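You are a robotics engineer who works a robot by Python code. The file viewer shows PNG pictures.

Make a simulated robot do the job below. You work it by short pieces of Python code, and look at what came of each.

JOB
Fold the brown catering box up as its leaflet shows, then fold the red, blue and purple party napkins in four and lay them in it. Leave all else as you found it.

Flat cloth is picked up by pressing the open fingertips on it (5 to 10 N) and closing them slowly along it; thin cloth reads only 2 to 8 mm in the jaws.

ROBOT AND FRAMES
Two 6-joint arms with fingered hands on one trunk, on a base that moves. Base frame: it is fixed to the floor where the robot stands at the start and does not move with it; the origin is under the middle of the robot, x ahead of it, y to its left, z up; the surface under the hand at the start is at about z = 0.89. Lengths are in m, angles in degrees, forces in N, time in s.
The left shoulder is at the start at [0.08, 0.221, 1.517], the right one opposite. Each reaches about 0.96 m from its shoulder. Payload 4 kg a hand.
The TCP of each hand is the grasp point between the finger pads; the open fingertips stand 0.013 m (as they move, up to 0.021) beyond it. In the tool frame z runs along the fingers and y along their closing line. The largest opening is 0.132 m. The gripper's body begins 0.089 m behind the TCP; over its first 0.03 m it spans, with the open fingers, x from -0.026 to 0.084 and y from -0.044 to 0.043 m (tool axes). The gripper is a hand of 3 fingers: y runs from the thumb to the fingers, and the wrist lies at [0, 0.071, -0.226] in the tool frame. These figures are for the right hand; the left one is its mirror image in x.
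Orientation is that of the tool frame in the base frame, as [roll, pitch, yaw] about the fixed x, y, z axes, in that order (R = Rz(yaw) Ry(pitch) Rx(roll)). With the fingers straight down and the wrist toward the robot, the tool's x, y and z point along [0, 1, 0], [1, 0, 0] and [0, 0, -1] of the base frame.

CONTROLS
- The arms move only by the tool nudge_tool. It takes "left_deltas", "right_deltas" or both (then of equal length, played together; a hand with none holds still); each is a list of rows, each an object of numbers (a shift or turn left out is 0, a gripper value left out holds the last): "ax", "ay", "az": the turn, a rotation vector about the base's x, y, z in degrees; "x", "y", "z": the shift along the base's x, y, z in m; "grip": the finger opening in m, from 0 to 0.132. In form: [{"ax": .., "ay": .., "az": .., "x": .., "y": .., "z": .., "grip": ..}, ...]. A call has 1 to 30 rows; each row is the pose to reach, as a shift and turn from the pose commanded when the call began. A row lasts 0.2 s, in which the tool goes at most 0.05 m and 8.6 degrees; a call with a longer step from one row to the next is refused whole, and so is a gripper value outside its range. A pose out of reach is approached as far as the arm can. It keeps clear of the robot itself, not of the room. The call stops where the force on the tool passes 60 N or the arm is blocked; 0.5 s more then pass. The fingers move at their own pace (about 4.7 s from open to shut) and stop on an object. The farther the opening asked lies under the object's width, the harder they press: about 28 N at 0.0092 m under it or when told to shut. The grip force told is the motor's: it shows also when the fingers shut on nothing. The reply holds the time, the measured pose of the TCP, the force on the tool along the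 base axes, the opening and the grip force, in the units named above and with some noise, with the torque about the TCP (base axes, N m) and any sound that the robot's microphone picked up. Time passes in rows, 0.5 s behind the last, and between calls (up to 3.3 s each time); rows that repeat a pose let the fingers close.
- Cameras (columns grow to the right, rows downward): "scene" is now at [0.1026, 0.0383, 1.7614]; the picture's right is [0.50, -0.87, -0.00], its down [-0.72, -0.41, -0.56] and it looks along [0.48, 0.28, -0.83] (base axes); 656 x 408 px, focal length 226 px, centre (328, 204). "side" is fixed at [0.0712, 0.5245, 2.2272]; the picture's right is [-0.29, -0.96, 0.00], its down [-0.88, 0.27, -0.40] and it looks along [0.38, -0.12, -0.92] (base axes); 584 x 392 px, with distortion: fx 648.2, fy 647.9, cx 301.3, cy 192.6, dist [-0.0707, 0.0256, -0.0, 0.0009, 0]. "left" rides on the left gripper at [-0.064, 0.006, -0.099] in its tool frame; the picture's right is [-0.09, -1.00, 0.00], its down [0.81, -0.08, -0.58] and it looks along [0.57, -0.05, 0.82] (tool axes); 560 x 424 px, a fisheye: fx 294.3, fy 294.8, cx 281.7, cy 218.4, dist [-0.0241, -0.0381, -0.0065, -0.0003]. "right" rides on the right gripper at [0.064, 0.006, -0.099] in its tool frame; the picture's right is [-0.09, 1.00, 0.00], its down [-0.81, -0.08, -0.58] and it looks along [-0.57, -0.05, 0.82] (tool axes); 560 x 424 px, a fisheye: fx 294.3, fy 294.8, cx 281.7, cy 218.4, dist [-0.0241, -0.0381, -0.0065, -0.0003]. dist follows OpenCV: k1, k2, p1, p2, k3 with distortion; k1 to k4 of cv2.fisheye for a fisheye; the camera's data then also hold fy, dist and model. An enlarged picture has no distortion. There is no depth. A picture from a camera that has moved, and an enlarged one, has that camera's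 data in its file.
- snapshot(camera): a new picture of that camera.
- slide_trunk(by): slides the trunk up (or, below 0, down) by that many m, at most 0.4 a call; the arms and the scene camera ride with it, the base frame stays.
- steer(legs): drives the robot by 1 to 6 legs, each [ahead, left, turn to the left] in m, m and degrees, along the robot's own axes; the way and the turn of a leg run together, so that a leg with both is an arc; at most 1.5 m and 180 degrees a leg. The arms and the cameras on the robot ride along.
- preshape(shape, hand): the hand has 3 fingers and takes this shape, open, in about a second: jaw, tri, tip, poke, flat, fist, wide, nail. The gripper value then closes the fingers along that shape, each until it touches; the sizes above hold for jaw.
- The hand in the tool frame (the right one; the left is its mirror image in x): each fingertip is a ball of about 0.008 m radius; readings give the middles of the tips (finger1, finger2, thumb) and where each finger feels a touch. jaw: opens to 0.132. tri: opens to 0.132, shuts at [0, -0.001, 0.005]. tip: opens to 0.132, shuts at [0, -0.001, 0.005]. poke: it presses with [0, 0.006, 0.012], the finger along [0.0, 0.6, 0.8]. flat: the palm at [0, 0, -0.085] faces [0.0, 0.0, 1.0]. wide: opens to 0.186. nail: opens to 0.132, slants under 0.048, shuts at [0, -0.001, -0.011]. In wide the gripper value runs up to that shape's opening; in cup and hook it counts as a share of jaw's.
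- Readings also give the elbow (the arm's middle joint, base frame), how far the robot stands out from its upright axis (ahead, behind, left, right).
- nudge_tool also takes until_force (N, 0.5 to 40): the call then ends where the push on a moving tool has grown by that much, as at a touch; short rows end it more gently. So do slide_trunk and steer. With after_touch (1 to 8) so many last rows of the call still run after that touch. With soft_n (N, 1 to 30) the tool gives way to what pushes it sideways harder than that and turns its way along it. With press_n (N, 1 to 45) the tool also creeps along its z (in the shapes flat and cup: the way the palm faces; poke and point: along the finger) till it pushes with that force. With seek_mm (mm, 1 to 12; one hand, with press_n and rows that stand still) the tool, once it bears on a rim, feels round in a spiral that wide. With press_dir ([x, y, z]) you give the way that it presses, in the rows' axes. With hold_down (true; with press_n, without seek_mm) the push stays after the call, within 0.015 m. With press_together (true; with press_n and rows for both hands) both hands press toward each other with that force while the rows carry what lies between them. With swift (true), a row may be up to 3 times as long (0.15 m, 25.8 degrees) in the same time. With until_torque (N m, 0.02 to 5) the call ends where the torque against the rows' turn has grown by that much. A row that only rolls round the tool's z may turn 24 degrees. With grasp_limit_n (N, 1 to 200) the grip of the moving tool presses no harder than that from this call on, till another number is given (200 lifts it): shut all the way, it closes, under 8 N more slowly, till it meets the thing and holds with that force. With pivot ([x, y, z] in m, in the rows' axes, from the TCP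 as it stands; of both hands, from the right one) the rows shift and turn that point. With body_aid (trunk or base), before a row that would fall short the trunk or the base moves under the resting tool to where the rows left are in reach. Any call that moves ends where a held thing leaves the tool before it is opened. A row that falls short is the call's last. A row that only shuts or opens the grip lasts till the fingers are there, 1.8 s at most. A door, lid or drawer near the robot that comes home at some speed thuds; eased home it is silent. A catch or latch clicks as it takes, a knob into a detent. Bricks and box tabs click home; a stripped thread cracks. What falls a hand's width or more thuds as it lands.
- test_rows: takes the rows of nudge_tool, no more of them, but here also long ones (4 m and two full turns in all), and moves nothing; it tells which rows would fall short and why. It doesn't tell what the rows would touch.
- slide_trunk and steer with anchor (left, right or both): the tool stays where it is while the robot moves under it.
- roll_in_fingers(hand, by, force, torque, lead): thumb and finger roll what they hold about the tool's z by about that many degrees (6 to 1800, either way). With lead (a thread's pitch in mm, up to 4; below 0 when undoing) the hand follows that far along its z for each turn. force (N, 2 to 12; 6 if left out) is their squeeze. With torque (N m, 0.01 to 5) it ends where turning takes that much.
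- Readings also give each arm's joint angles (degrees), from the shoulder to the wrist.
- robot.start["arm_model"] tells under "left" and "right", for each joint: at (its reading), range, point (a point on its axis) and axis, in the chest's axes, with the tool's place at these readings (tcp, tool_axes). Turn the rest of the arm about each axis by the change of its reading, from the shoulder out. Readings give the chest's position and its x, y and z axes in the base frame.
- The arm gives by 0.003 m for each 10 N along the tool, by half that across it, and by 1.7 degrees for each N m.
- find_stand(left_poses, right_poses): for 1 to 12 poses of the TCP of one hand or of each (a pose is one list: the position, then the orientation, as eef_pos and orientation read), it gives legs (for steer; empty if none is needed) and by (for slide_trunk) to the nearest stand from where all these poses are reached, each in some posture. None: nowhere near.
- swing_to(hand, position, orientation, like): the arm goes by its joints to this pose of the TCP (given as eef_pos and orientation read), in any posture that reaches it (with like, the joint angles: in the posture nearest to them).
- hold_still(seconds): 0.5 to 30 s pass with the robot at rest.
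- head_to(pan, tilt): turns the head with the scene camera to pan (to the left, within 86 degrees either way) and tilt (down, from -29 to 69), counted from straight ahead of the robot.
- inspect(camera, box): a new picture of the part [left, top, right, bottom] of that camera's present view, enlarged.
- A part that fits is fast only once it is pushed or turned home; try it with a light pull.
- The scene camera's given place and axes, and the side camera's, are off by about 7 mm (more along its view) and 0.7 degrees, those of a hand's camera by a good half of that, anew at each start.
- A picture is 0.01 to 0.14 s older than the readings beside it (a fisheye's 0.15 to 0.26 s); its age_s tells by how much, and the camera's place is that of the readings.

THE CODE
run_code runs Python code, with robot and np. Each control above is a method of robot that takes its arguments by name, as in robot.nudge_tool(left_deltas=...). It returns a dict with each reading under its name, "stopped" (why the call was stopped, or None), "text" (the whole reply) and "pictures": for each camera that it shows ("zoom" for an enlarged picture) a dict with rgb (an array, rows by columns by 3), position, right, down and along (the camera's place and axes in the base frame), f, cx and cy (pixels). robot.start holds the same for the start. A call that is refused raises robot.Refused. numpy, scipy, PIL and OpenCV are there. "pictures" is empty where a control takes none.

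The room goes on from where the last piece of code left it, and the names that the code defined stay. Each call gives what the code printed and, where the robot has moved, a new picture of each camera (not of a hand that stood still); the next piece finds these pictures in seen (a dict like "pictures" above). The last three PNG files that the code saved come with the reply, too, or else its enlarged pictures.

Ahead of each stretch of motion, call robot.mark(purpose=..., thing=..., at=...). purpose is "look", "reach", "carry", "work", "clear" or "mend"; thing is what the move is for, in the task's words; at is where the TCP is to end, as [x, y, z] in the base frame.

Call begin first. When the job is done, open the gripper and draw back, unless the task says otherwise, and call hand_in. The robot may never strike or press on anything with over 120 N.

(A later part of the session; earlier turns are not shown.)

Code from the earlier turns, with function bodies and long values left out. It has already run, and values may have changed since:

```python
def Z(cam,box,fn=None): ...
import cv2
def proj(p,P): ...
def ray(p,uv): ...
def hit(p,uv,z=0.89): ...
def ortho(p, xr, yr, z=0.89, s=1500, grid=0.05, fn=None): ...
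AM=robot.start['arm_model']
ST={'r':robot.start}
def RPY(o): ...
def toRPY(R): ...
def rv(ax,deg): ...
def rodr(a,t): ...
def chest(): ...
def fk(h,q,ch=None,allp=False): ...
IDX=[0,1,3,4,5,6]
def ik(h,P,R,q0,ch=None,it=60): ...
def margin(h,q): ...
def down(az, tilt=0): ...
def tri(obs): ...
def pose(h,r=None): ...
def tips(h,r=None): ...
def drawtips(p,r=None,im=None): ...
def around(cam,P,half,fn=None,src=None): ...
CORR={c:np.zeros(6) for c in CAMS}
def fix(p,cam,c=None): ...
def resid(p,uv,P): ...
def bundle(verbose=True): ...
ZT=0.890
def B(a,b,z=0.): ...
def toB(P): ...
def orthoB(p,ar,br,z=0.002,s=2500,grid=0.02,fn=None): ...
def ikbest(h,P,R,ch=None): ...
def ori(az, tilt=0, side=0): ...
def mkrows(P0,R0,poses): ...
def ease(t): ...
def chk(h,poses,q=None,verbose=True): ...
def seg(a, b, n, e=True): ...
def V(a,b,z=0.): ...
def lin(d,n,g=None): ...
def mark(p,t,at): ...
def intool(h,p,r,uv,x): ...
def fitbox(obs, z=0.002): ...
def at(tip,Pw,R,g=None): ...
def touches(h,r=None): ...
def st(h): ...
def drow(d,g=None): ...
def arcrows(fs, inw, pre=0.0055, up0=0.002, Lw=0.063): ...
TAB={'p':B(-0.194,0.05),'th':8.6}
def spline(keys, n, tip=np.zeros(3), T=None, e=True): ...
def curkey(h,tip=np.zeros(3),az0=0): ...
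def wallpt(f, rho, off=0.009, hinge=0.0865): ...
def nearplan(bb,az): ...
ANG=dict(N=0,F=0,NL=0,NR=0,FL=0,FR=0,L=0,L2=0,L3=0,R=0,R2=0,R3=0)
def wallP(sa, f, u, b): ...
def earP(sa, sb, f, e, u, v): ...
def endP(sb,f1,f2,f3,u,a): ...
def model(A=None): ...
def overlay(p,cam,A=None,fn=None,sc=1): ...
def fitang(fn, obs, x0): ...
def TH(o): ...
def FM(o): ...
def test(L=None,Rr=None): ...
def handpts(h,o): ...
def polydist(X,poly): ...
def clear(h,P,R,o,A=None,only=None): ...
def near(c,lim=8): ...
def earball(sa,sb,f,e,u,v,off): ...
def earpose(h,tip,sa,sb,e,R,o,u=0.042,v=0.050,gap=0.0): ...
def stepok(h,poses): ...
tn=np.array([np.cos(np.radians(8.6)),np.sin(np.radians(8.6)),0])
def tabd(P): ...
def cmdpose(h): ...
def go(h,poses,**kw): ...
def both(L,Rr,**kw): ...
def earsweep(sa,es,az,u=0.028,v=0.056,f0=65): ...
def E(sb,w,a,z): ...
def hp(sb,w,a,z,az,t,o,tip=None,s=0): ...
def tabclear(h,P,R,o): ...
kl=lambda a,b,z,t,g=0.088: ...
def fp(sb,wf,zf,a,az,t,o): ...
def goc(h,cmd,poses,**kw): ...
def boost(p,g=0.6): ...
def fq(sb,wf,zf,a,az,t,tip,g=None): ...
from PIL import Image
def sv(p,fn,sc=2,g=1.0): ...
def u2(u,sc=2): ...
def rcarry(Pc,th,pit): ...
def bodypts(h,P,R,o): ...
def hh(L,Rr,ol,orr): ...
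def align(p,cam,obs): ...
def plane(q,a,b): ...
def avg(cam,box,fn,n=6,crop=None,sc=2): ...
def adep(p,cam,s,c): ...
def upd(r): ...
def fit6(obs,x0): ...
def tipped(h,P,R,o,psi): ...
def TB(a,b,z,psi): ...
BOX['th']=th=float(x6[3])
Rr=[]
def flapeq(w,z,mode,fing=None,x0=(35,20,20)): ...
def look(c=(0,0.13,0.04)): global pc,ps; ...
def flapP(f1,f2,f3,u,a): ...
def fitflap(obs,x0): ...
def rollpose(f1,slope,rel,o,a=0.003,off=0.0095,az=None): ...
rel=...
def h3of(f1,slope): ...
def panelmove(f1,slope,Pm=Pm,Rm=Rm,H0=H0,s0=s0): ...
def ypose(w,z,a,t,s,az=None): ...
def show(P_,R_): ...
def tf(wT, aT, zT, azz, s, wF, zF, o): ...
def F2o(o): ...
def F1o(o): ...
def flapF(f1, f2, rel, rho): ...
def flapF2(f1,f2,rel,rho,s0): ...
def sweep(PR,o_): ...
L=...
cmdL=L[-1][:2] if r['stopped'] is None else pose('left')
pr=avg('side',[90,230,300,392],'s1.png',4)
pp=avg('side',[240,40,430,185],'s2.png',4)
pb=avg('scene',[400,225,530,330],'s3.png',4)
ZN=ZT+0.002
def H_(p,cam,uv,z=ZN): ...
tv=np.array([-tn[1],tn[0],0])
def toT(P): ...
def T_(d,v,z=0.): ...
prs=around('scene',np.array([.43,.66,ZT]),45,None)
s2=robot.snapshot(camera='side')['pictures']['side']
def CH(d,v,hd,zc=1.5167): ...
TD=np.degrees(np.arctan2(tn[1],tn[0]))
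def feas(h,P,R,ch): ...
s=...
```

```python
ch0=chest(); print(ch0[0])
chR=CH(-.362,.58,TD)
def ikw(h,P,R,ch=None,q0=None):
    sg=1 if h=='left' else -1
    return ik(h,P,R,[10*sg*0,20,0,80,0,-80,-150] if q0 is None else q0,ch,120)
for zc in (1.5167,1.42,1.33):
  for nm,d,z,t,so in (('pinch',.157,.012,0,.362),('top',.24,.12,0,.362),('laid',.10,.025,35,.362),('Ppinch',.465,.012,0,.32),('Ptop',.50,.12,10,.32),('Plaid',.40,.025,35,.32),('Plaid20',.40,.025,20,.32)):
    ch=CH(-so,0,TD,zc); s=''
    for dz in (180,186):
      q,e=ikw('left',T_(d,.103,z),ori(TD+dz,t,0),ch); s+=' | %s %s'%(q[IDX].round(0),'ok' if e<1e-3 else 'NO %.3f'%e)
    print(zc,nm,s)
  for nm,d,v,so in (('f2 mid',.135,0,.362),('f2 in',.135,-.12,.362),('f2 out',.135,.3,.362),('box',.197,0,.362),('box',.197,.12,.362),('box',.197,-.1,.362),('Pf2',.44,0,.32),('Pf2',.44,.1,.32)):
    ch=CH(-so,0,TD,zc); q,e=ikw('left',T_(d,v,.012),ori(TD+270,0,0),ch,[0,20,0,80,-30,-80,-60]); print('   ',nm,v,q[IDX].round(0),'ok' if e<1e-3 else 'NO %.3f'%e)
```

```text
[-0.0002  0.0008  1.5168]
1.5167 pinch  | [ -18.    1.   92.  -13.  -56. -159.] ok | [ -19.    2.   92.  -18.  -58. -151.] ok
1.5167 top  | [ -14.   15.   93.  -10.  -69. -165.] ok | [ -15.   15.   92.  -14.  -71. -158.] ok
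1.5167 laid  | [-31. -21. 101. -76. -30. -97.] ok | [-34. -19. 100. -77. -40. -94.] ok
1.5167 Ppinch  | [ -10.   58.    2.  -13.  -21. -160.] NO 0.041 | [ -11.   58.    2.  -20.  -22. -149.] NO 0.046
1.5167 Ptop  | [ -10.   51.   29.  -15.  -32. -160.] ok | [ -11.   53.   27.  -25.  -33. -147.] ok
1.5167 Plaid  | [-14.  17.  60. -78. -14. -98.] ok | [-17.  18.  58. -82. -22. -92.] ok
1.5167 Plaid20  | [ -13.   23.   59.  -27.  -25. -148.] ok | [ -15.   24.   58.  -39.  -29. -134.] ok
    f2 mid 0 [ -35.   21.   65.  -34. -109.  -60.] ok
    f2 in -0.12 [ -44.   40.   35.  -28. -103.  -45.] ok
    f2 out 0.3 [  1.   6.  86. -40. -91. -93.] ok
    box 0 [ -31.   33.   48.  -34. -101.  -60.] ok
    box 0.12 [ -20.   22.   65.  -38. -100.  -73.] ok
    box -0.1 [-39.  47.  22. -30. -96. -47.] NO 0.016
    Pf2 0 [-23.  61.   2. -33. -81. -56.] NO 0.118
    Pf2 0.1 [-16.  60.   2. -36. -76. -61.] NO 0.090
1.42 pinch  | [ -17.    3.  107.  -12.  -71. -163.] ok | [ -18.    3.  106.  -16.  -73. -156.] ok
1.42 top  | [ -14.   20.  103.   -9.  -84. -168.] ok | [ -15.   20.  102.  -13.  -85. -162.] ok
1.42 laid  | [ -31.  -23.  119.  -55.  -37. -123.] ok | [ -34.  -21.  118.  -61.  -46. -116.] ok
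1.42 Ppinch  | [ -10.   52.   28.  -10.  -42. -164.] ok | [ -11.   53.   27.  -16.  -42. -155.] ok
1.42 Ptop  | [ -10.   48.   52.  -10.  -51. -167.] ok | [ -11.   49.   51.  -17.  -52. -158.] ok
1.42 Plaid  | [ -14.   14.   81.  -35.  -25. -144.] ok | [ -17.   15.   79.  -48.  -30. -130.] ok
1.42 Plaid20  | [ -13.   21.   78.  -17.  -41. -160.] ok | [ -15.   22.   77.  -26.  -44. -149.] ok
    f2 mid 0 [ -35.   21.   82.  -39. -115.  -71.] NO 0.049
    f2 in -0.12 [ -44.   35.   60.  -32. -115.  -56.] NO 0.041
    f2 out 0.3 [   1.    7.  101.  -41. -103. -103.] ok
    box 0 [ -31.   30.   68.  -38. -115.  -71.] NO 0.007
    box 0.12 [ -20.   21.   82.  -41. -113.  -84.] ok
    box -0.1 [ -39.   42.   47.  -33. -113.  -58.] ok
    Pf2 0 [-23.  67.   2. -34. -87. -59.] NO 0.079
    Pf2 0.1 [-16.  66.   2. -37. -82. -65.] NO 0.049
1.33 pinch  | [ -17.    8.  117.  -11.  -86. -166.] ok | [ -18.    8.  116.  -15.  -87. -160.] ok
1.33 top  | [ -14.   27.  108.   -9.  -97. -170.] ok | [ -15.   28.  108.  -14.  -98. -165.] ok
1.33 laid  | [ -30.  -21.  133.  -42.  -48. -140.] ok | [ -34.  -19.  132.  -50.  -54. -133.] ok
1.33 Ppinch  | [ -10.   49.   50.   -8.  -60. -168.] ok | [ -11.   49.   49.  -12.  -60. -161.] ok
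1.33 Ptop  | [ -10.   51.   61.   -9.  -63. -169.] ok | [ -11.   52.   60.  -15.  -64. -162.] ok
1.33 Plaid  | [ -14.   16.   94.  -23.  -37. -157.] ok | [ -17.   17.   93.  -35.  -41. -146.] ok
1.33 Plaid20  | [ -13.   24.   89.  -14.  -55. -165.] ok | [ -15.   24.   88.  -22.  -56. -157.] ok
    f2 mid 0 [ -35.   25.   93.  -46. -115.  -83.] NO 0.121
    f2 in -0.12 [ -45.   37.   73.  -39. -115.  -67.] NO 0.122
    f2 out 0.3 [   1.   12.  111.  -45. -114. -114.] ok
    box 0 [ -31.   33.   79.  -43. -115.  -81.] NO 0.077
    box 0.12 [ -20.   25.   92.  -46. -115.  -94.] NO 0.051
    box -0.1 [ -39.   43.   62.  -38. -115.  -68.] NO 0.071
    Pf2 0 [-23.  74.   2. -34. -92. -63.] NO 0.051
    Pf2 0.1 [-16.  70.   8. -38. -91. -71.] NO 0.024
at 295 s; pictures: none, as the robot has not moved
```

```python
def armpts(h,q,ch,o):
    P,R,pts,axs=fk(h,q,ch,True); X,rad,lab=bodypts(h,P,R,o); ex=[];r2=[];l2=[]
    for a_,b_,r_,nm in ((pts[1],pts[3],.06,'upper'),(pts[3],pts[5],.048,'fore')):
        for t in np.linspace(0,1,9): ex.append(a_*(1-t)+b_*t); r2.append(r_); l2.append(nm)
    return np.r_[X,ex],np.r_[rad,r2],lab+l2
def aa(qL,qR,ch,ol,orr):
    a,ra,la=armpts('left',qL,ch,ol); b,rb,lb=armpts('right',qR,ch,orr)
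    d=np.linalg.norm(a[:,None]-b[None],axis=2)-ra[:,None]-rb[None]; i,j=np.unravel_index(d.argmin(),d.shape)
    return round(d[i,j]*1000),la[i],lb[j]
def ikc(h,P,R,ch):
    return ik(h,P,R,[10,20,0,80,35,-80,100],ch,150)
def ms(h,q,e): return ('%3d'%margin(h,q) if e<1e-3 else 'NO')+('' if q[3]>30 else '(elbow)')
def pair(c,thd,z,far,half=.103,lean=0):
    # c: (d,v) of the pair's middle; thd: turn of the ridge from d; lean>0: wrists lean to the left
    u=np.array([np.cos(np.radians(thd)),np.sin(np.radians(thd))]); out={}
    for h,sg in (('left',1),('right',-1)):
        p=np.array(c)+u*half*(1 if h==far else -1); out[h]=(T_(p[0],p[1],z),ori(TD+thd+90*sg,lean*sg,0))
    return out
for vb in (.27,.33,.40):
  for far in ('left','right'):
    ch=CH(-.362,vb,TD); s=''
    for nm,c,thd,z,ln in (('pinch',(.157,.58),0,.012,0),('top',(.18,.56),-15,.13,0),('laid',(.155,.44),-15,.025,-25)):
        pp_=pair(c,thd,z,far,lean=ln); qL,eL=ikc('left',*pp_['left'],ch); qR,eR=ikc('right',*pp_['right'],ch)
        s+=' | %s L%s R%s %s'%(nm,ms('left',qL,eL),ms('right',qR,eR),aa(qL,qR,ch,.03,.03))
    print(vb,'far',far,s)
  s=''
  for h,P_,R_ in (('left',T_(.165,.47,.012),ori(TD+165)),('right',T_(.165,.47,.012),ori(TD-15)),('left',B(0,0,.02),ori(th+90)),('right',B(0,0,.02),ori(th-90))):
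    q,e=ikc(h,P_,R_,ch); s+=' %s %s'%(h,ms(h,q,e))
  print('   fold2/box',s)
```

```text
0.27 far left  | pinch L 22 R 42 (9, 'fore', 'fore') | top L  2 R 16 (-56, 'fore', 'fore') | laid L 26 R 53 (43, 'fore', 'ball2')
0.27 far right  | pinch L  5 RNO(elbow) (62, 'cam', 'palm') | top LNO RNO(elbow) (55, 'cam', 'palm') | laid L 15 R 43 (82, 'cam', 'ball')
   fold2/box  left   9 right NO(elbow) left  22(elbow) right  15
0.33 far left  | pinch L 24 R 42 (21, 'fore', 'fore') | top L  5 R 18 (-43, 'fore', 'ball2') | laid L 29 R 57 (58, 'fore', 'ball')
0.33 far right  | pinch L 11 RNO(elbow) (60, 'cam', 'palm') | top LNO R 31 (58, 'cam', 'ball') | laid L 18 R 51 (82, 'cam', 'ball')
   fold2/box  left NO right NO(elbow) left NO(elbow) right  12
0.4 far left  | pinch L 28 R 45 (43, 'fore', 'ball2') | top L  9 R 22 (-24, 'fore', 'ball2') | laid L 35 R 51 (77, 'fore', 'ball')
0.4 far right  | pinch L 18 RNO(elbow) (70, 'cam', 'palm') | top LNO R 44 (70, 'cam', 'ball') | laid L 21 R 50 (82, 'cam', 'ball')
   fold2/box  left NO right   9 left NO(elbow) right   9
at 295 s; pictures: none, as the robot has not moved
```

```python
def ik0(h,P,R,ch,q0=None): return ik(h,P,R,[-10,25,0,60,10,-95,10] if q0 is None else q0,ch,150)
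for zc in (1.55,1.582):
 for so in (.362,.34,.38):
  ch=CH(-so,0,TD,zc); print('zc',zc,'standoff',so)
  for nm,d,z,t in (('above',.157,.06,-8),('pinch',.157,.011,0),('up',.20,.08,-12),('top',.24,.125,-20),('mid',.17,.075,-28),('laid',.10,.02,-35)):
    q,e=ik0('left',T_(d,.103,z),ori(TD,t,0),ch); print('   ',nm,q[IDX].round(0),ms('left',q,e),end='')
  print()
  for nm,h,d,v,az_ in (('f2 L','left',.135,0,90),('box L','left',.197,.39,95.7),('box L','left',.197,.2,95.7)):
    q,e=ikc(h,T_(d,v,.012),ori(TD+az_),ch); print('   ',nm,v,q[IDX].round(0),ms(h,q,e),end='')
  print()
```

```text
zc 1.55 standoff 0.362
    above [ -14.   18.   75.    9. -115.   17.] NO    pinch [ -13.   26.   52.    9. -115.   14.] NO    up [ -13.   22.   72.    7. -115.   15.] NO    top [ -13.   24.   77.    5. -115.   15.] NO    mid [ -16.    7.   91.    4. -110.   17.]   4    laid [-20.  -7.  96.   2. -95.  21.]  20
    f2 L 0 [-20.  11.  75.  39. -74. 103.]  40    box L 0.39 [ 27.  28.  50.  37. -94.  66.]  21    box L 0.2 [  6.  17.  67.  40. -85.  86.]  29
zc 1.55 standoff 0.34
    above [ -14.   15.   80.    9. -115.   18.] NO    pinch [ -13.   22.   59.   10. -115.   15.] NO    up [ -14.   19.   77.    8. -115.   16.] NO    top [ -13.   20.   83.    5. -115.   15.] NO    mid [ -17.    4.   95.    4. -111.   18.]   4    laid [-22. -10.  99.   2. -94.  22.]  20
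    f2 L 0 [-21.   8.  79.  39. -74. 104.]  40    box L 0.39 [ 28.  23.  57.  37. -96.  67.]  18    box L 0.2 [  6.  13.  72.  40. -87.  87.]  28
zc 1.55 standoff 0.38
    above [ -13.   21.   70.    8. -115.   16.] NO    pinch [ -12.   31.   45.    9. -115.   13.]   0    up [ -13.   26.   67.    7. -115.   14.] NO    top [ -12.   27.   72.    5. -115.   14.] NO    mid [ -15.   10.   88.    3. -109.   16.]   5    laid [-19.  -4.  94.   2. -95.  20.]  20
    f2 L 0 [-19.  14.  71.  39. -74. 101.]  41    box L 0.39 [ 26.  32.  43.  37. -91.  65.]  23    box L 0.2 [  6.  20.  62.  40. -84.  85.]  30
zc 1.582 standoff 0.362
    above [ -14.   19.   68.    8. -115.   16.] NO    pinch [ -13.   29.   41.    9. -110.   13.]   5    up [ -13.   23.   65.    7. -115.   14.] NO    top [ -13.   24.   72.    5. -115.   14.] NO    mid [ -16.    7.   86.    3. -105.   16.]  10    laid [-20.  -6.  90.   2. -89.  20.]  25
    f2 L 0 [-20.  12.  67.  40. -70.  99.]  45    box L 0.39 [ 27.  31.  38.  37. -87.  61.]  27    box L 0.2 [  6.  18.  59.  41. -81.  82.]  34
zc 1.582 standoff 0.34
    above [ -14.   15.   73.    9. -115.   16.] NO    pinch [ -13.   24.   50.    9. -113.   14.]   1    up [ -14.   19.   71.    7. -115.   15.] NO    top [ -13.   20.   77.    5. -115.   15.] NO    mid [ -17.    4.   90.    4. -105.   17.]   9    laid [-22.  -9.  93.   2. -89.  22.]  25
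    f2 L 0 [-21.   9.  72.  40. -70. 100.]  44    box L 0.39 [ 28.  26.  47.  36. -91.  63.]  24    box L 0.2 [  6.  14.  65.  40. -82.  83.]  32
zc 1.582 standoff 0.38
    above [ -13.   22.   63.    8. -115.   15.] NO    pinch [ -12.   35.   31.    8. -105.   12.]   9    up [ -13.   26.   60.    6. -114.   14.]   1    top [ -12.   27.   67.    5. -113.   14.]   1    mid [ -15.   10.   82.    3. -104.   16.]  10    laid [-19.  -3.  88.   2. -89.  19.]  25
    f2 L 0 [-19.  15.  63.  41. -69.  97.]  45    box L 0.39 [ 26.  37.  28.  37. -83.  59.]  25(elbow)    box L 0.2 [  6.  22.  53.  41. -79.  81.]  35
at 295 s; pictures: none, as the robot has not moved
```

```python
for vb in (.48,.52,.56,.60):
  for far in ('left','right'):
    ch=CH(-.352,vb,TD); s=''
    for nm,c,thd,z,ln in (('above',(.157,.58),0,.06,0),('pinch',(.157,.58),0,.012,0),('top',(.16,.565),0,.12,-5),('mid',(.16,.50),0,.075,-20),('laid',(.16,.44),0,.022,-30),('off',(.16,.39),0,.06,-30)):
        pp_=pair(c,thd,z,far,lean=ln); qL,eL=ikc('left',*pp_['left'],ch); qR,eR=ikc('right',*pp_['right'],ch)
        s+=' | %s L%s R%s %d'%(nm,ms('left',qL,eL),ms('right',qR,eR),aa(qL,qR,ch,.03,.03)[0])
    print(vb,'far',far,s)
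for vb in (.1,.15,.2):
  ch=CH(-.352,vb,TD); s=''
  for P_,R_ in ((T_(.16,.475,.012),ori(TD+180)),(T_(.16,.475,.06),ori(TD+180)),(T_(.16,.45,.13),ori(TD+170)),(B(0,.06,.14),ori(th+90)),(B(0,-.04,.02),ori(th+90,-25))):
    q,e=ik('left',P_,R_,[10,20,0,80,10,-70,150],ch,150); s+=' %s %s'%(ms('left',q,e),q[IDX].round(0))
  print(vb,s)
```

```text
0.48 far left  | above L 26 R 38 44 | pinch L 32 R 45 60 | top L 19 R 31 33 | mid L 29 R 34 75 | laid LNO(elbow) R 27 77 | off LNO(elbow) R 17 74
0.48 far right  | above L 21 R 44 82 | pinch L 27 R 30 82 | top L 13 R 35 82 | mid L 20 R 34 63 | laid L 28 R 31 31 | off L 24 R 24 11
0.52 far left  | above L 29 R 35 55 | pinch L 36 R 42 72 | top L 22 R 28 46 | mid L 33 R 29 82 | laid LNO(elbow) R 21 70 | off LNO(elbow) R 11 64
0.52 far right  | above L 25 R 39 82 | pinch L 31 R 40 82 | top L 17 R 31 70 | mid L 22 R 30 50 | laid L 30 R 28 17 | off L 27 R 20 -4
0.56 far left  | above L 32 R 32 67 | pinch L 39 R 38 82 | top L 25 R 24 58 | mid L 37 R 23 82 | laid LNO(elbow) R 15 60 | off LNO(elbow) R  5 54
0.56 far right  | above L 28 R 36 79 | pinch L 35 R 43 82 | top L 20 R 27 57 | mid L 24 R 27 36 | laid L 32 R 24 5 | off L 29 R 17 -20
0.6 far left  | above L 36 R 28 79 | pinch L 43 R 35 82 | top L 28 R 20 71 | mid L 31 R 17 82 | laid LNO(elbow) R  9 53 | off LNO(elbow) R  0 50
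0.6 far right  | above L 32 R 32 67 | pinch L 38 R 39 82 | top L 22 R 24 45 | mid L 26 R 23 21 | laid L 30 R 22 -4 | off L 27 R 14 -35
0.1   19 [ 23.   2.  91.  17. -57. 152.]  16 [ 23.   2.  99.  16. -65. 155.]  21 [ 21.   4. 109.  20. -78. 151.]  23 [-17.  17.  93.  36. -92. 120.]  37 [-36.  39.  40.  12. -69. 128.]
0.15   11 [ 16.  -0.  94.  12. -56. 161.]   9 [ 16.  -0. 102.  11. -63. 163.]  14 [ 14.   2. 112.  16. -77. 157.]  27 [-23.  20.  89.  34. -88. 124.] NO(elbow) [-39.  56.   6.  13. -52. 128.]
0.2    2 [  8.  -2.  96.   7. -55. 170.]   1 [  8.  -2. 103.   6. -62. 171.]   7 [  6.   0. 113.  11. -75. 164.]  31 [-28.  23.  84.  33. -84. 127.] NO(elbow) [-43.  59.   2.  12. -50. 132.]
at 295 s; pictures: none, as the robot has not moved
```

```python
fs2=fix(s2,'side'); fsc=fix(s,'scene')
LF=np.array([tri([(fs2,u2(a)),(fsc,u2(b))]) for a,b in (((173,520),(497,330)),((527,376),(641,369)),((457,140),(667,249)),((44,294),(498,207)))]); print(toT(LF).round(3))
OP=0.05
def rel(x,y,z,az_,t=0,s=0):
    rx,ry,hd=ST['r']['robot x, y, heading']; Rb=rv([0,0,1],hd)
    return np.array([rx,ry,0])+Rb@np.array([x,y,ZT+z]),az_+hd,t,s
kL=(cmdL[0],th+90,-5,0,0.034); kR=curkey('right',az0=-110); kR=(cmdpose('right')[0],)+kR[1:]
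up=lambda z:np.array([0,0,z])
keysL=[kL,(cmdL[0]+up(.001),th+90,-5,0,.034),(cmdL[0]+up(.035)+V(0,.002,0),th+90,-3,0,.034),(cmdL[0]+up(.075)+V(-.006,0,0),th+89,0,0,.034),rel(.44,.17,.115,95,0,-4)+(OP,),rel(.406,.10,.105,90,0,-4)+(OP,)]
keysR=[kR,(kR[0]+up(.012),kR[1],0,0,.132),(kR[0]+up(.05),kR[1],0,0,OP),(kR[0]+up(.09)+V(.008,-.006,0),kR[1]+5,0,0,OP),rel(.592,.095,.112,-97)+(OP,),rel(.612,.10,.105,-90)+(OP,)]
TT=[0,.17,.33,.5,.78,1]
L=spline(keysL,17,T=TT,e=False); Rr=spline(keysR,17,T=TT,e=False)
ANG.update(L=90,L2=90,L3=90,FL=90,NL=90)
for i,(l,r_) in enumerate(zip(L,Rr)):
    ol=min(l[2],.008+.0056*(i+1)); orr=max(r_[2],.132-.0056*max(0,i-2))
    print(i,hh(l,r_,ol,orr)[0],near(clear('left',l[0],l[1],ol),6),near(clear('right',r_[0],r_[1],orr),6))
chk('left',L); chk('right',Rr); print(stepok('left',L),stepok('right',Rr),test(L,Rr))
```

```text
Traceback (most recent call last):
  File "code200", line 2, in <module>
    fs2=fix(s2,'side'); fsc=fix(s,'scene')
                            ~~~^^^^^^^^^^^
  File "code9", line 6, in fix
    M=np.c_[p['right'],p['down'],p['along']]
            ~^^^^^^^^^
TypeError: string indices must be integers, not 'str'
at 295 s; pictures: none, as the robot has not moved
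```

```python
psc=robot.snapshot(camera='scene')['pictures']['scene']
fs2=fix(s2,'side'); fsc=fix(psc,'scene')
LF=np.array([tri([(fs2,u2(a)),(fsc,u2(b))]) for a,b in (((173,520),(497,330)),((527,376),(641,369)),((457,140),(667,249)),((44,294),(498,207)))]); print(toT(LF).round(3))
OP=0.05
def rel(x,y,z,az_,t=0,s=0):
    rx,ry,hd=ST['r']['robot x, y, heading']; Rb=rv([0,0,1],hd)
    return np.array([rx,ry,0])+Rb@np.array([x,y,ZT+z]),az_+hd,t,s
kL=(cmdL[0],th+90,-5,0,0.034); kR=curkey('right',az0=-110); kR=(cmdpose('right')[0],)+kR[1:]
up=lambda z:np.array([0,0,z])
keysL=[kL,(cmdL[0]+up(.001),th+90,-5,0,.034),(cmdL[0]+up(.035)+V(0,.002,0),th+90,-3,0,.034),(cmdL[0]+up(.075)+V(-.006,0,0),th+89,0,0,.034),rel(.44,.17,.115,95,0,-4)+(OP,),rel(.406,.10,.105,90,0,-4)+(OP,)]
keysR=[kR,(kR[0]+up(.012),kR[1],0,0,.132),(kR[0]+up(.05),kR[1],0,0,OP),(kR[0]+up(.09)+V(.008,-.006,0),kR[1]+5,0,0,OP),rel(.592,.095,.112,-97)+(OP,),rel(.612,.10,.105,-90)+(OP,)]
TT=[0,.17,.33,.5,.78,1]
L=spline(keysL,17,T=TT,e=False); Rr=spline(keysR,17,T=TT,e=False)
ANG.update(L=90,L2=90,L3=90,FL=90,NL=90)
for i,(l,r_) in enumerate(zip(L,Rr)):
    ol=min(l[2],.008+.0056*(i+1)); orr=max(r_[2],.132-.0056*max(0,i-2))
    print(i,hh(l,r_,ol,orr)[0],near(clear('left',l[0],l[1],ol),6),near(clear('right',r_[0],r_[1],orr),6))
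chk('left',L); chk('right',Rr); print(stepok('left',L),stepok('right',Rr),test(L,Rr))
```

```text
[[ 0.374  0.741 -0.006]
 [ 0.356  0.32   0.03 ]
 [ 0.512  0.313  0.267]
 [ 0.518  0.736  0.268]]
0 30.2 {'NL': (5.3, 'f20.0'), 'FL': (5.3, 'f10.0'), 'Lo': (2.8, 'f10.0'), 'Li': (2.5, 'th0.0')} {'base': (-8.3, 'th0.0'), 'table': (-8.2, 'f20.0')}
1 28.7 {'Lo': (5.6, 'f10.0'), 'Li': (5.2, 'th0.0')} {'base': (-5.7, 'f20.0'), 'table': (-3.7, 'f20.0')}
2 27.0 {} {'base': (0.4, 'f10.0'), 'table': (2.4, 'f10.0')}
3 26.5 {} {}
4 27.1 {} {}
5 28.4 {} {}
6 31.5 {} {}
7 35.9 {} {}
8 39.2 {} {}
9 54.3 {} {}
10 68.3 {} {}
11 65.6 {} {}
12 68.0 {} {}
13 71.3 {} {}
14 76.9 {} {}
15 81.9 {} {}
16 88.6 {} {}
left bad [] min margin 12.0 end [ -9.  -8. 117.  39. -97. 107.]
right bad [] min margin 33.0 end [-25.  36.  57.  37. -77. 112.]
left max step [0.026 2.387] 17
right max step [0.016 2.707] 17
True True True
at 295 s; pictures: scene, side
```

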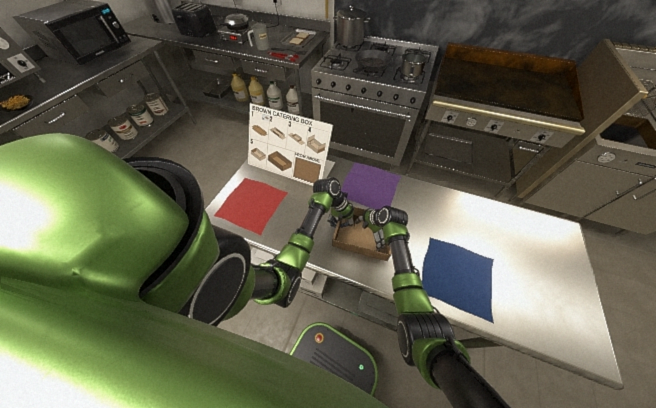

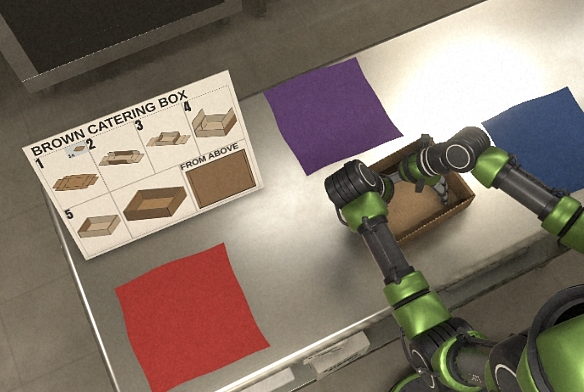

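```python
def bothc(cL,cR,L,Rr,**kw):
    n=max(len(L),len(Rr)); L=L+[L[-1]]*(n-len(L)); Rr=Rr+[Rr[-1]]*(n-len(Rr))
    return upd(robot.nudge_tool(left_deltas=mkrows(cL[0],cL[1],L),right_deltas=mkrows(cR[0],cR[1],Rr),**kw))
mark('clear','brown catering box',L[-1][0])
r=bothc(cmdL,cmdpose('right'),L,Rr,grasp_limit_n=200); st('left'); st('right')
print(pose('left')[0]-L[-1][0],pose('right')[0]-Rr[-1][0])
look((0,0,0.03)); p3=robot.snapshot(camera='right')['pictures']['right']; sv(p3,'s3.png')
```

```text
t 300.4 stop: None
   left tcpB [-139.1    8.7  104.9] tipsB [[-118.8, 38.0, 100.3], [-142.1, 43.2, 98.9], [-147.0, -23.9, 100.4]] 
   touch [] F(B) [ 0.7 -0.2  1.7] open 0.0502 gf 0.1
t 300.4 stop: None
   right tcpB [ 57.5 -44.6 103.4] tipsB [[61.0, -79.0, 98.8], [38.2, -72.6, 98.8], [66.0, -11.9, 100.0]] 
   touch [] F(B) [ 0.  -0.3  0.1] open 0.0496 gf 0.1
[ 0.0002  0.001  -0.0001] [-0.0022 -0.0027 -0.0016]
at 300 s; pictures: scene, right, left, side, s1.png, s2.png, s3.png
```

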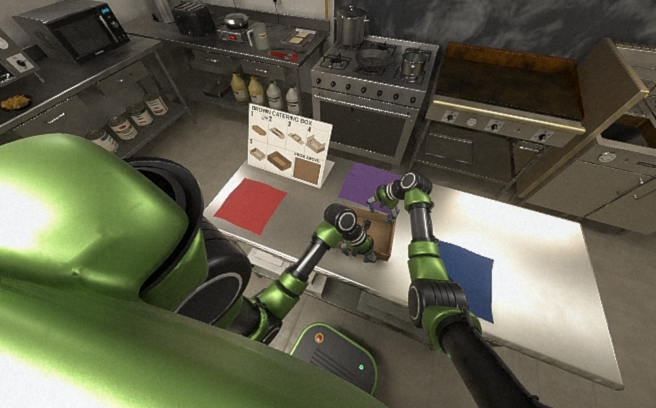

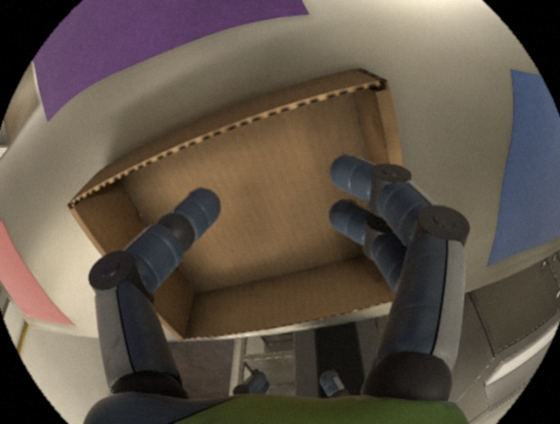

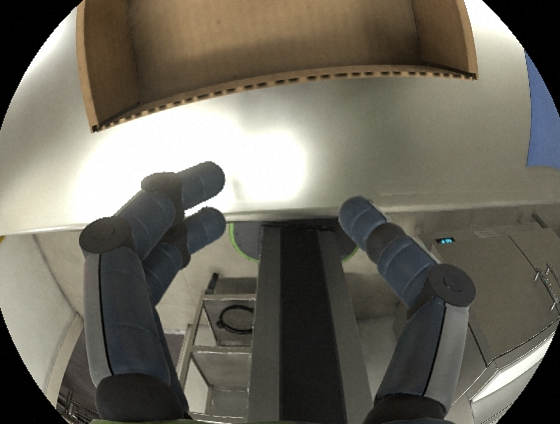

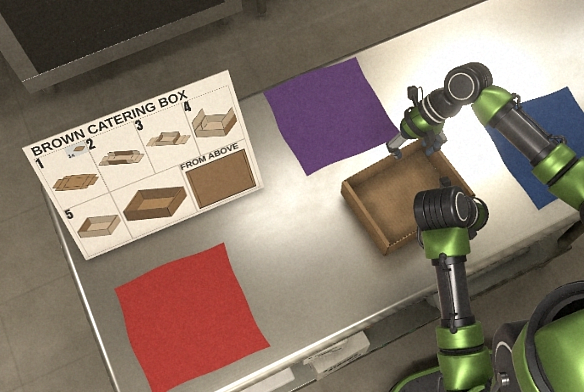

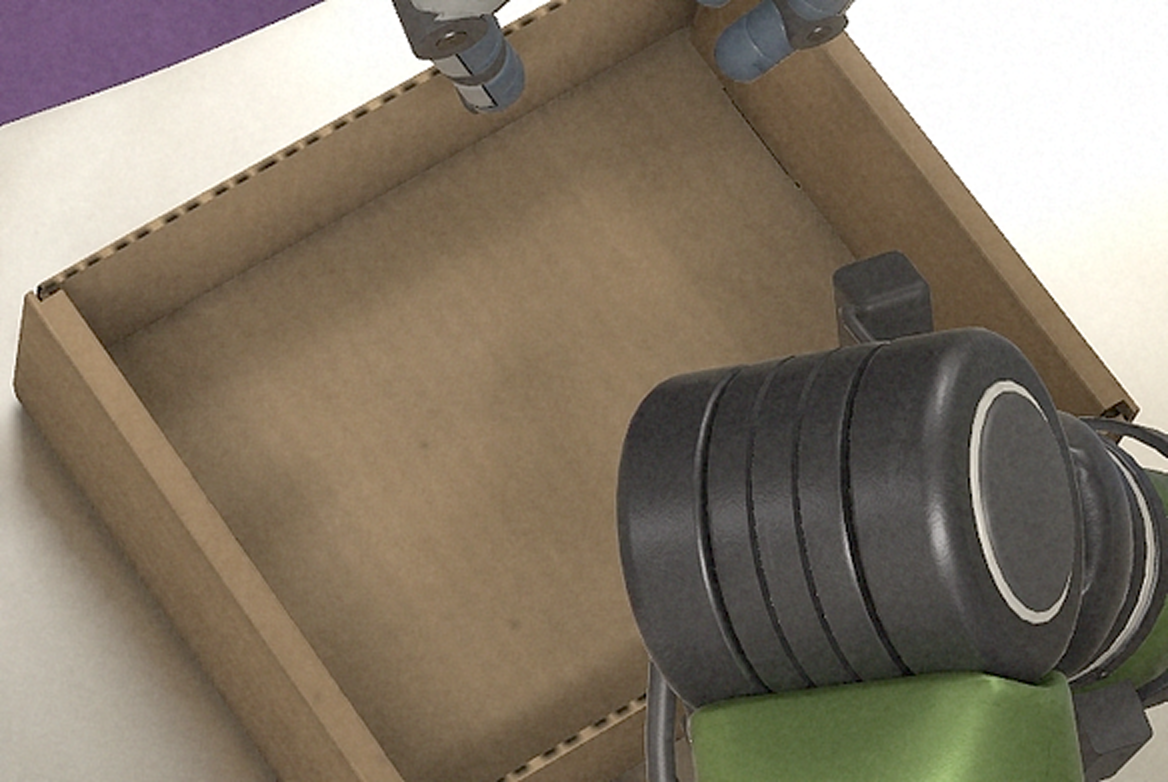

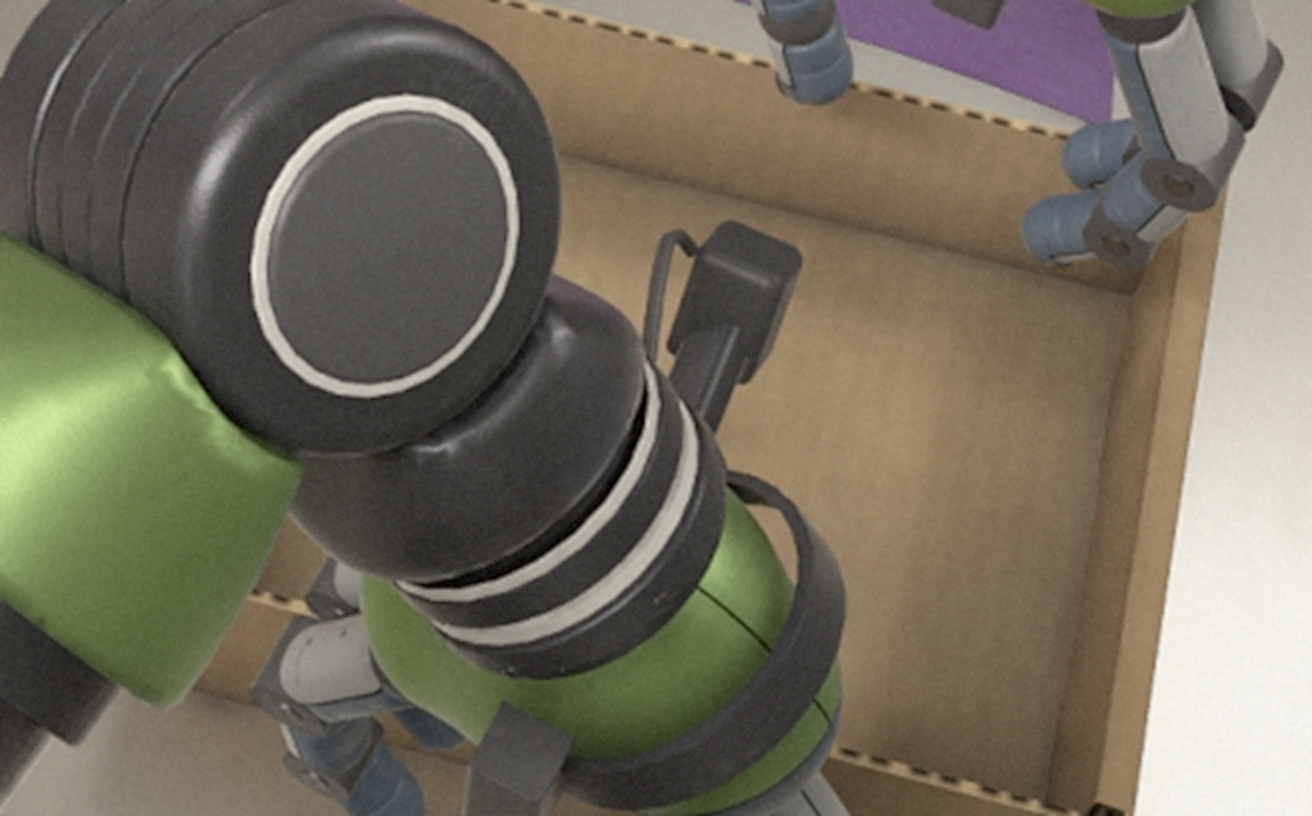

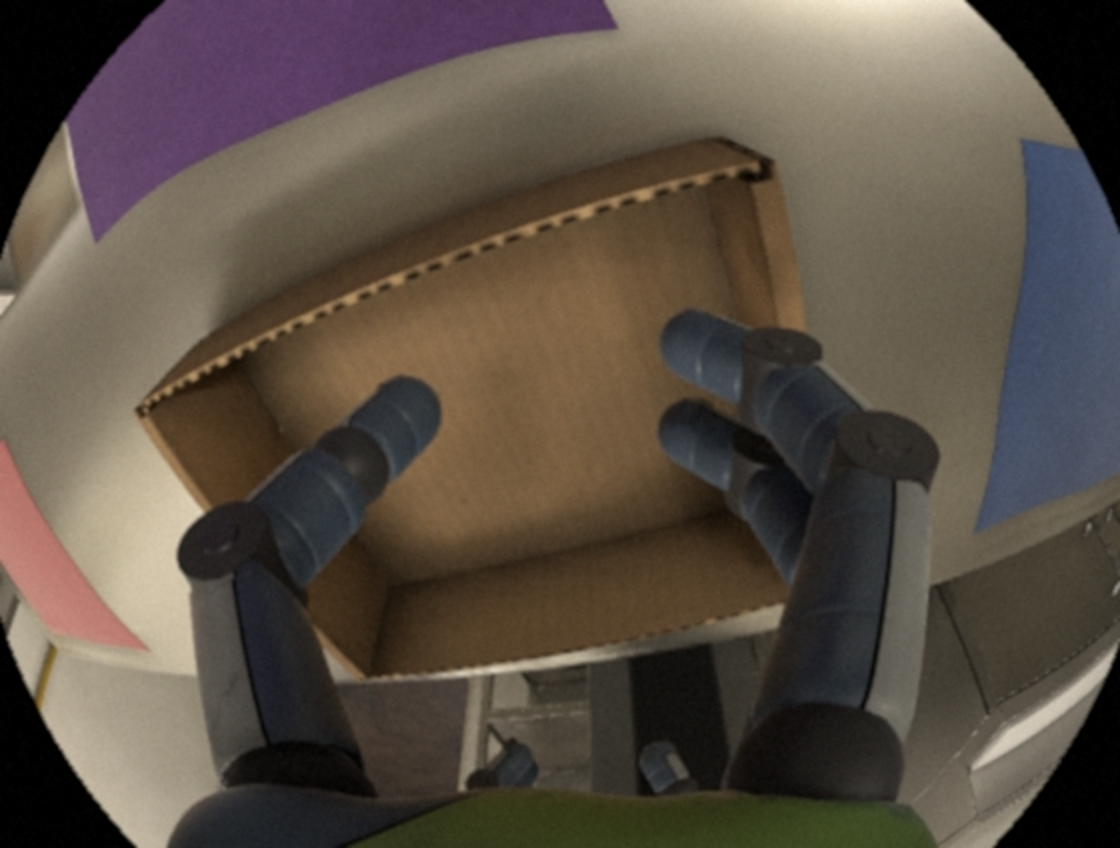

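```python
pl=robot.snapshot(camera='left')['pictures']['left']; print('rack wheel',hit(fix(pl,'left'),(215,278),0.0).round(2))
def drive(d,v,hd,**kw):
    rx,ry,h0=ST['r']['robot x, y, heading']; p=T_(d,v); dl=rv([0,0,1],-h0)@np.array([p[0]-rx,p[1]-ry,0]); t=hd-h0
    k=np.sinc(np.radians(t)/2/np.pi); dl=rv([0,0,1],-t/2)@dl/k
    print('leg',dl[:2].round(3),round(t,1))
    r=upd(robot.steer(legs=[[float(dl[0]),float(dl[1]),float(t)]],**kw)); rx,ry,h0=r['robot x, y, heading']
    print('t',r['clock'],r['stopped'],'at',toT(np.array([rx,ry,ZT])).round(4),h0); return r
mark('reach','red party napkin',T_(.054,.58,.105))
r=drive(-.352,.48,TD)
print(toT(pose('left')[0]).round(4),toT(pose('right')[0]).round(4),curkey('left',az0=100)[1:],curkey('right',az0=-80)[1:])
```

```text
rack wheel [-0.58  0.35  0.  ]
leg [-0.028  0.479] 8.4
t 303.6 None at [-0.3534  0.4776  0.    ] 8.5
[0.0556 0.578  0.1055] [0.2591 0.574  0.1033] (np.float64(98.70680153594081), np.float64(-0.09976842764924086), np.float64(-3.900005921716437), None) (np.float64(-81.80157080350388), np.float64(0.29999588763666174), np.float64(-0.30000411230698004), None)
at 304 s; pictures: scene, right, left, side
```

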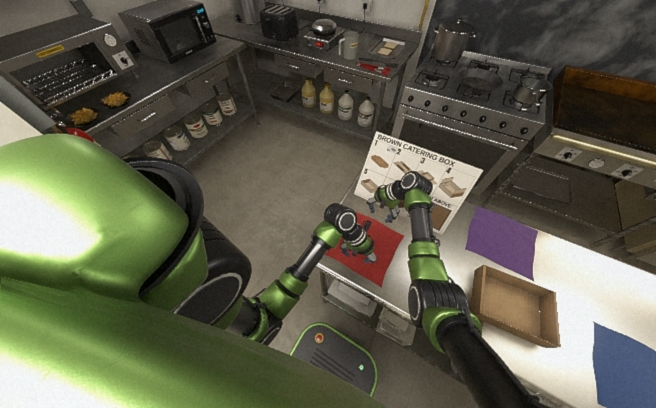

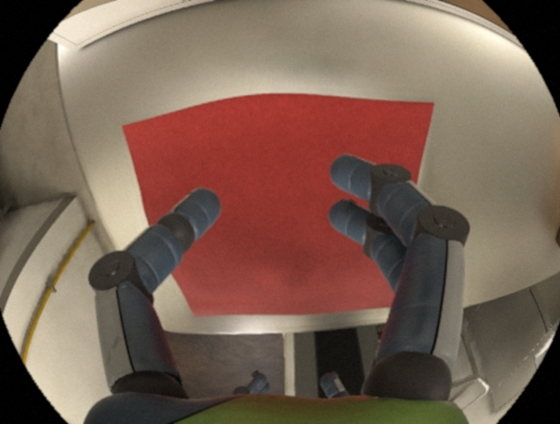

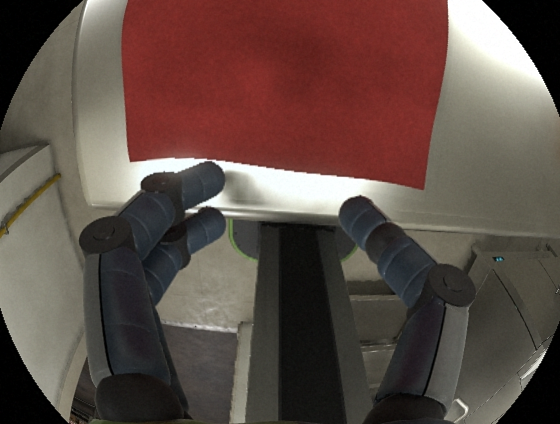

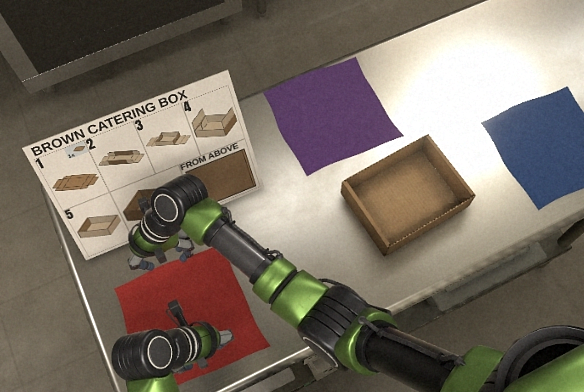

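```python
def cornerfit(cam,uvs,half=14,z=ZN):
    out=[]; ims=[]
    for uv in uvs:
        p=Z(cam,[int(uv[0]-half),int(uv[1]-half),int(uv[0]+half),int(uv[1]+half)]); out.append(p); ims.append(cv2.resize(boost(p,0.8),(400,400)))
    Image.fromarray(np.hstack(ims)).save('s1.png'); return out
pl=seen['left']; pr_=seen['right']
for nm,p,cam,uv in (('NL',pl,'left',(130,161.5)),('NR',pl,'left',(424.5,189.5)),('FL',pr_,'right',(123,126.5)),('FR',pr_,'right',(434.5,102.5)),('NL',pr_,'right',(193,315))):
    print(nm,cam,toT(hit(fix(p,cam),uv,ZN)).round(4),'raw',toT(hit(p,uv,ZN)).round(4))
print('NL',toT(H_(prs,'scene',(153,614))).round(4),toT(H_(prs,'scene',(611,51))).round(4),toT(H_(prs,'scene',(1246,272))).round(4))
for nm,p,cam,uv in (('N mid',pl,'left',(278,167)),('F mid',pr_,'right',(278,93))): print(nm,toT(hit(fix(p,cam),uv,ZN)).round(4))
p4=avg('left',[100,130,170,190],'s1.png',3)
p5=avg('right',[100,80,200,160],'s2.png',3)
print(ST['r']['left_ft_force'],ST['r']['right_ft_force'])
```

```text
NL left [0.0343 0.7011 0.002 ] raw [0.0312 0.6985 0.002 ]
NR left [0.0304 0.4515 0.002 ] raw [0.0281 0.4516 0.002 ]
FL right [0.2825 0.6978 0.002 ] raw [0.2798 0.6958 0.002 ]
FR right [0.2788 0.4484 0.002 ] raw [0.2752 0.4582 0.002 ]
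NL right [0.0404 0.7032 0.002 ] raw [0.0492 0.702  0.002 ]
NL [0.0369 0.703  0.002 ] [0.2853 0.7007 0.002 ] [0.2809 0.4498 0.002 ]
N mid [0.0357 0.5781 0.002 ]
F mid [0.2873 0.57   0.002 ]
[0.7, -0.3, 1.2] [0.2, 0.1, -0.1]
at 304 s; pictures: s1.png, s2.png
```

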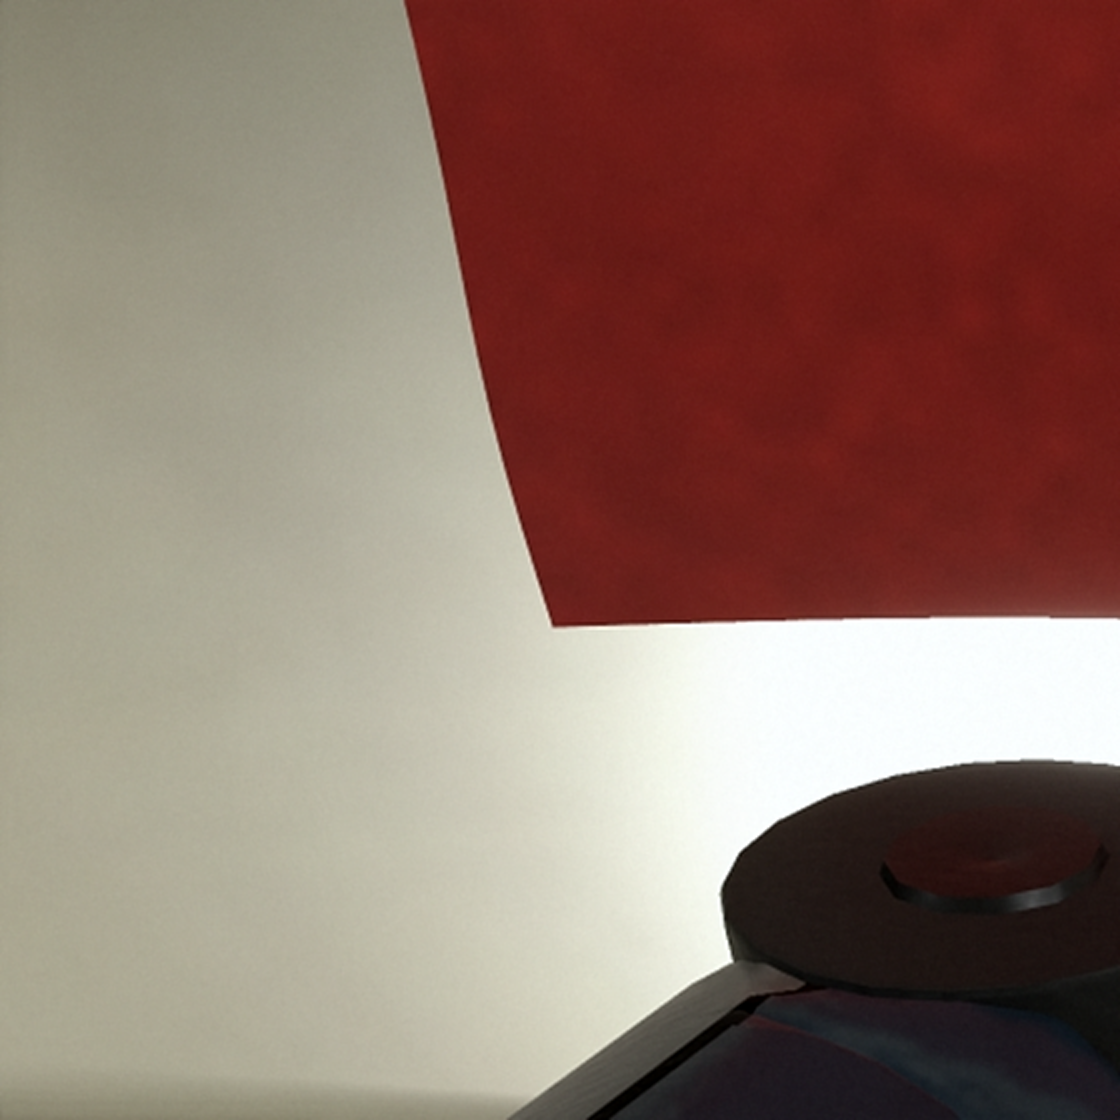

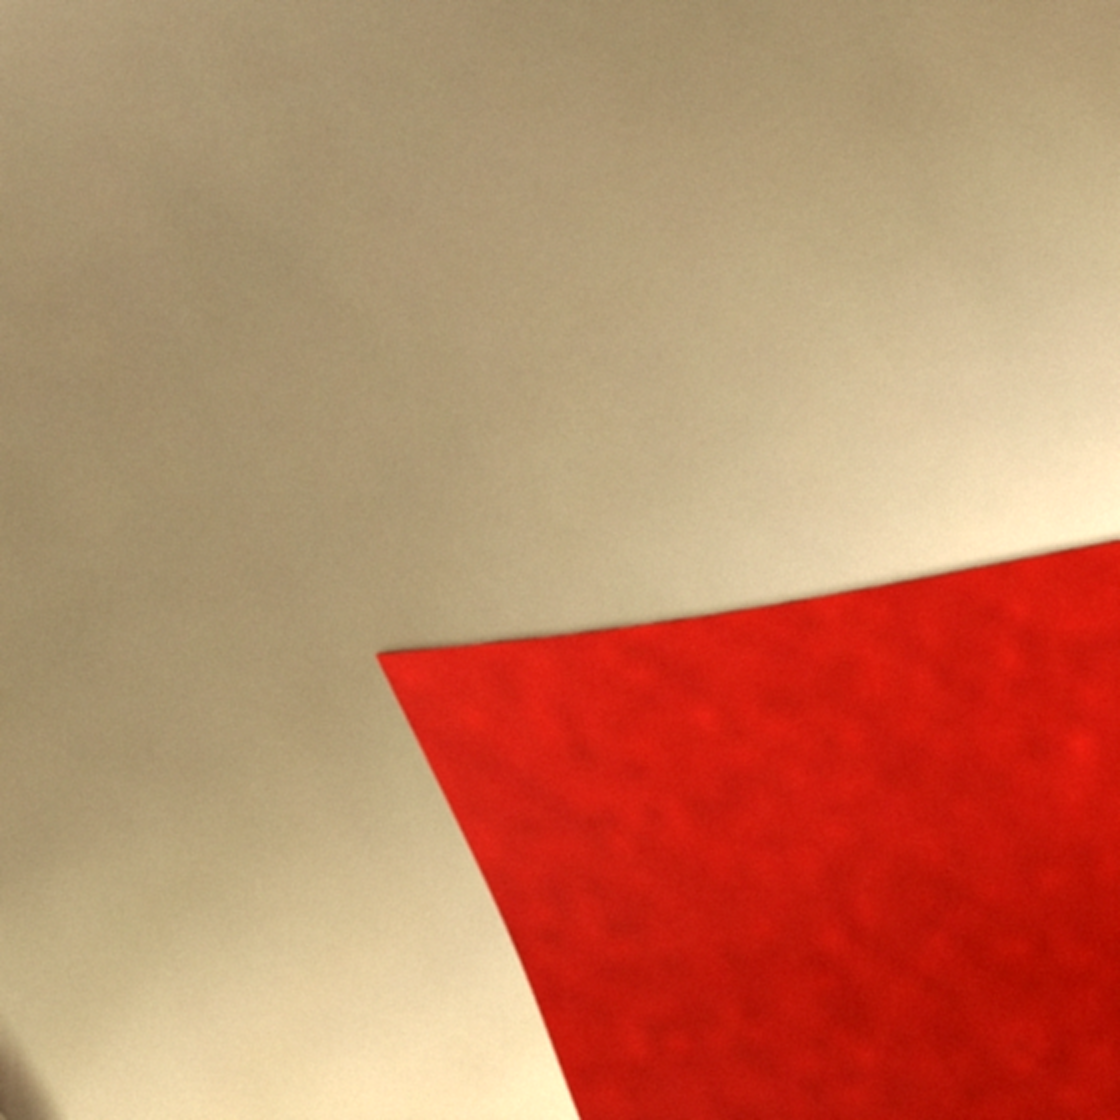

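```python
def stn(h):
    r=ST['r']; P,R=pose(h); tc=[None if x is None else (1000*toT(P+R@np.array(x))).round(1).tolist() for x in (r.get(h+'_touch') or [])]
    print(' ',h,'t',r['clock'],r['stopped'],'tcp',(1000*toT(P)).round(1),'tips',(1000*toT(tips(h))).round(1).tolist(),'\n     touch',tc,'F',(np.array(r[h+'_ft_force'])@rv([0,0,1],TD)).round(1),'open',r[h+'_opening'],'gf',r[h+'_grasp_force'])
azN=TD-0.6
kL=curkey('left',az0=100); kR=curkey('right',az0=-80)
L=spline([kL,(T_(.057,.5772,.0165),azN+90,0,0,None)],7); Rr=spline([kR,(T_(.257,.5748,.0165),azN-90,0,0,None)],7)
if stepok('left',L) and stepok('right',Rr) and test(L,Rr):
    mark('reach','red party napkin',L[-1][0]); r=both(L,Rr); stn('left'); stn('right')
    r=upd(robot.nudge_tool(left_deltas=[dict(z=0.)]*4,right_deltas=[dict(z=0.)]*4,press_n=7)); stn('left'); stn('right')
```

```text
left max step [0.016 0.733] 7
right max step [0.016 0.087] 7
  left t 305.6 None tcp [ 57.1 578.9  16.3] tips [[69.6, 612.0, 10.5], [45.7, 611.7, 10.7], [56.7, 545.4, 12.2]] 
     touch [] F [1.1 0.1 1.3] open 0.0502 gf 0.1
  right t 305.6 None tcp [257.4 576.5  15.9] tips [[269.2, 544.0, 11.5], [245.5, 544.7, 11.3], [257.7, 610.3, 12.4]] 
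     touch [] F [ 0.4 -0.3 -0.2] open 0.0496 gf 0.1
  left t 306.7 None tcp [ 56.9 578.9  14.5] tips [[69.4, 612.1, 8.9], [45.5, 611.7, 9.0], [56.5, 545.4, 10.3]] 
     touch [] F [1.  0.5 7. ] open 0.0505 gf 0.0
  right t 306.7 None tcp [257.1 576.9  14.2] tips [[268.9, 544.4, 10.0], [244.7, 544.7, 9.4], [257.5, 610.7, 10.6]] 
     touch [] F [-0.9 -0.4  7.8] open 0.0502 gf 0.1
at 307 s; pictures: scene, right, left, side
```

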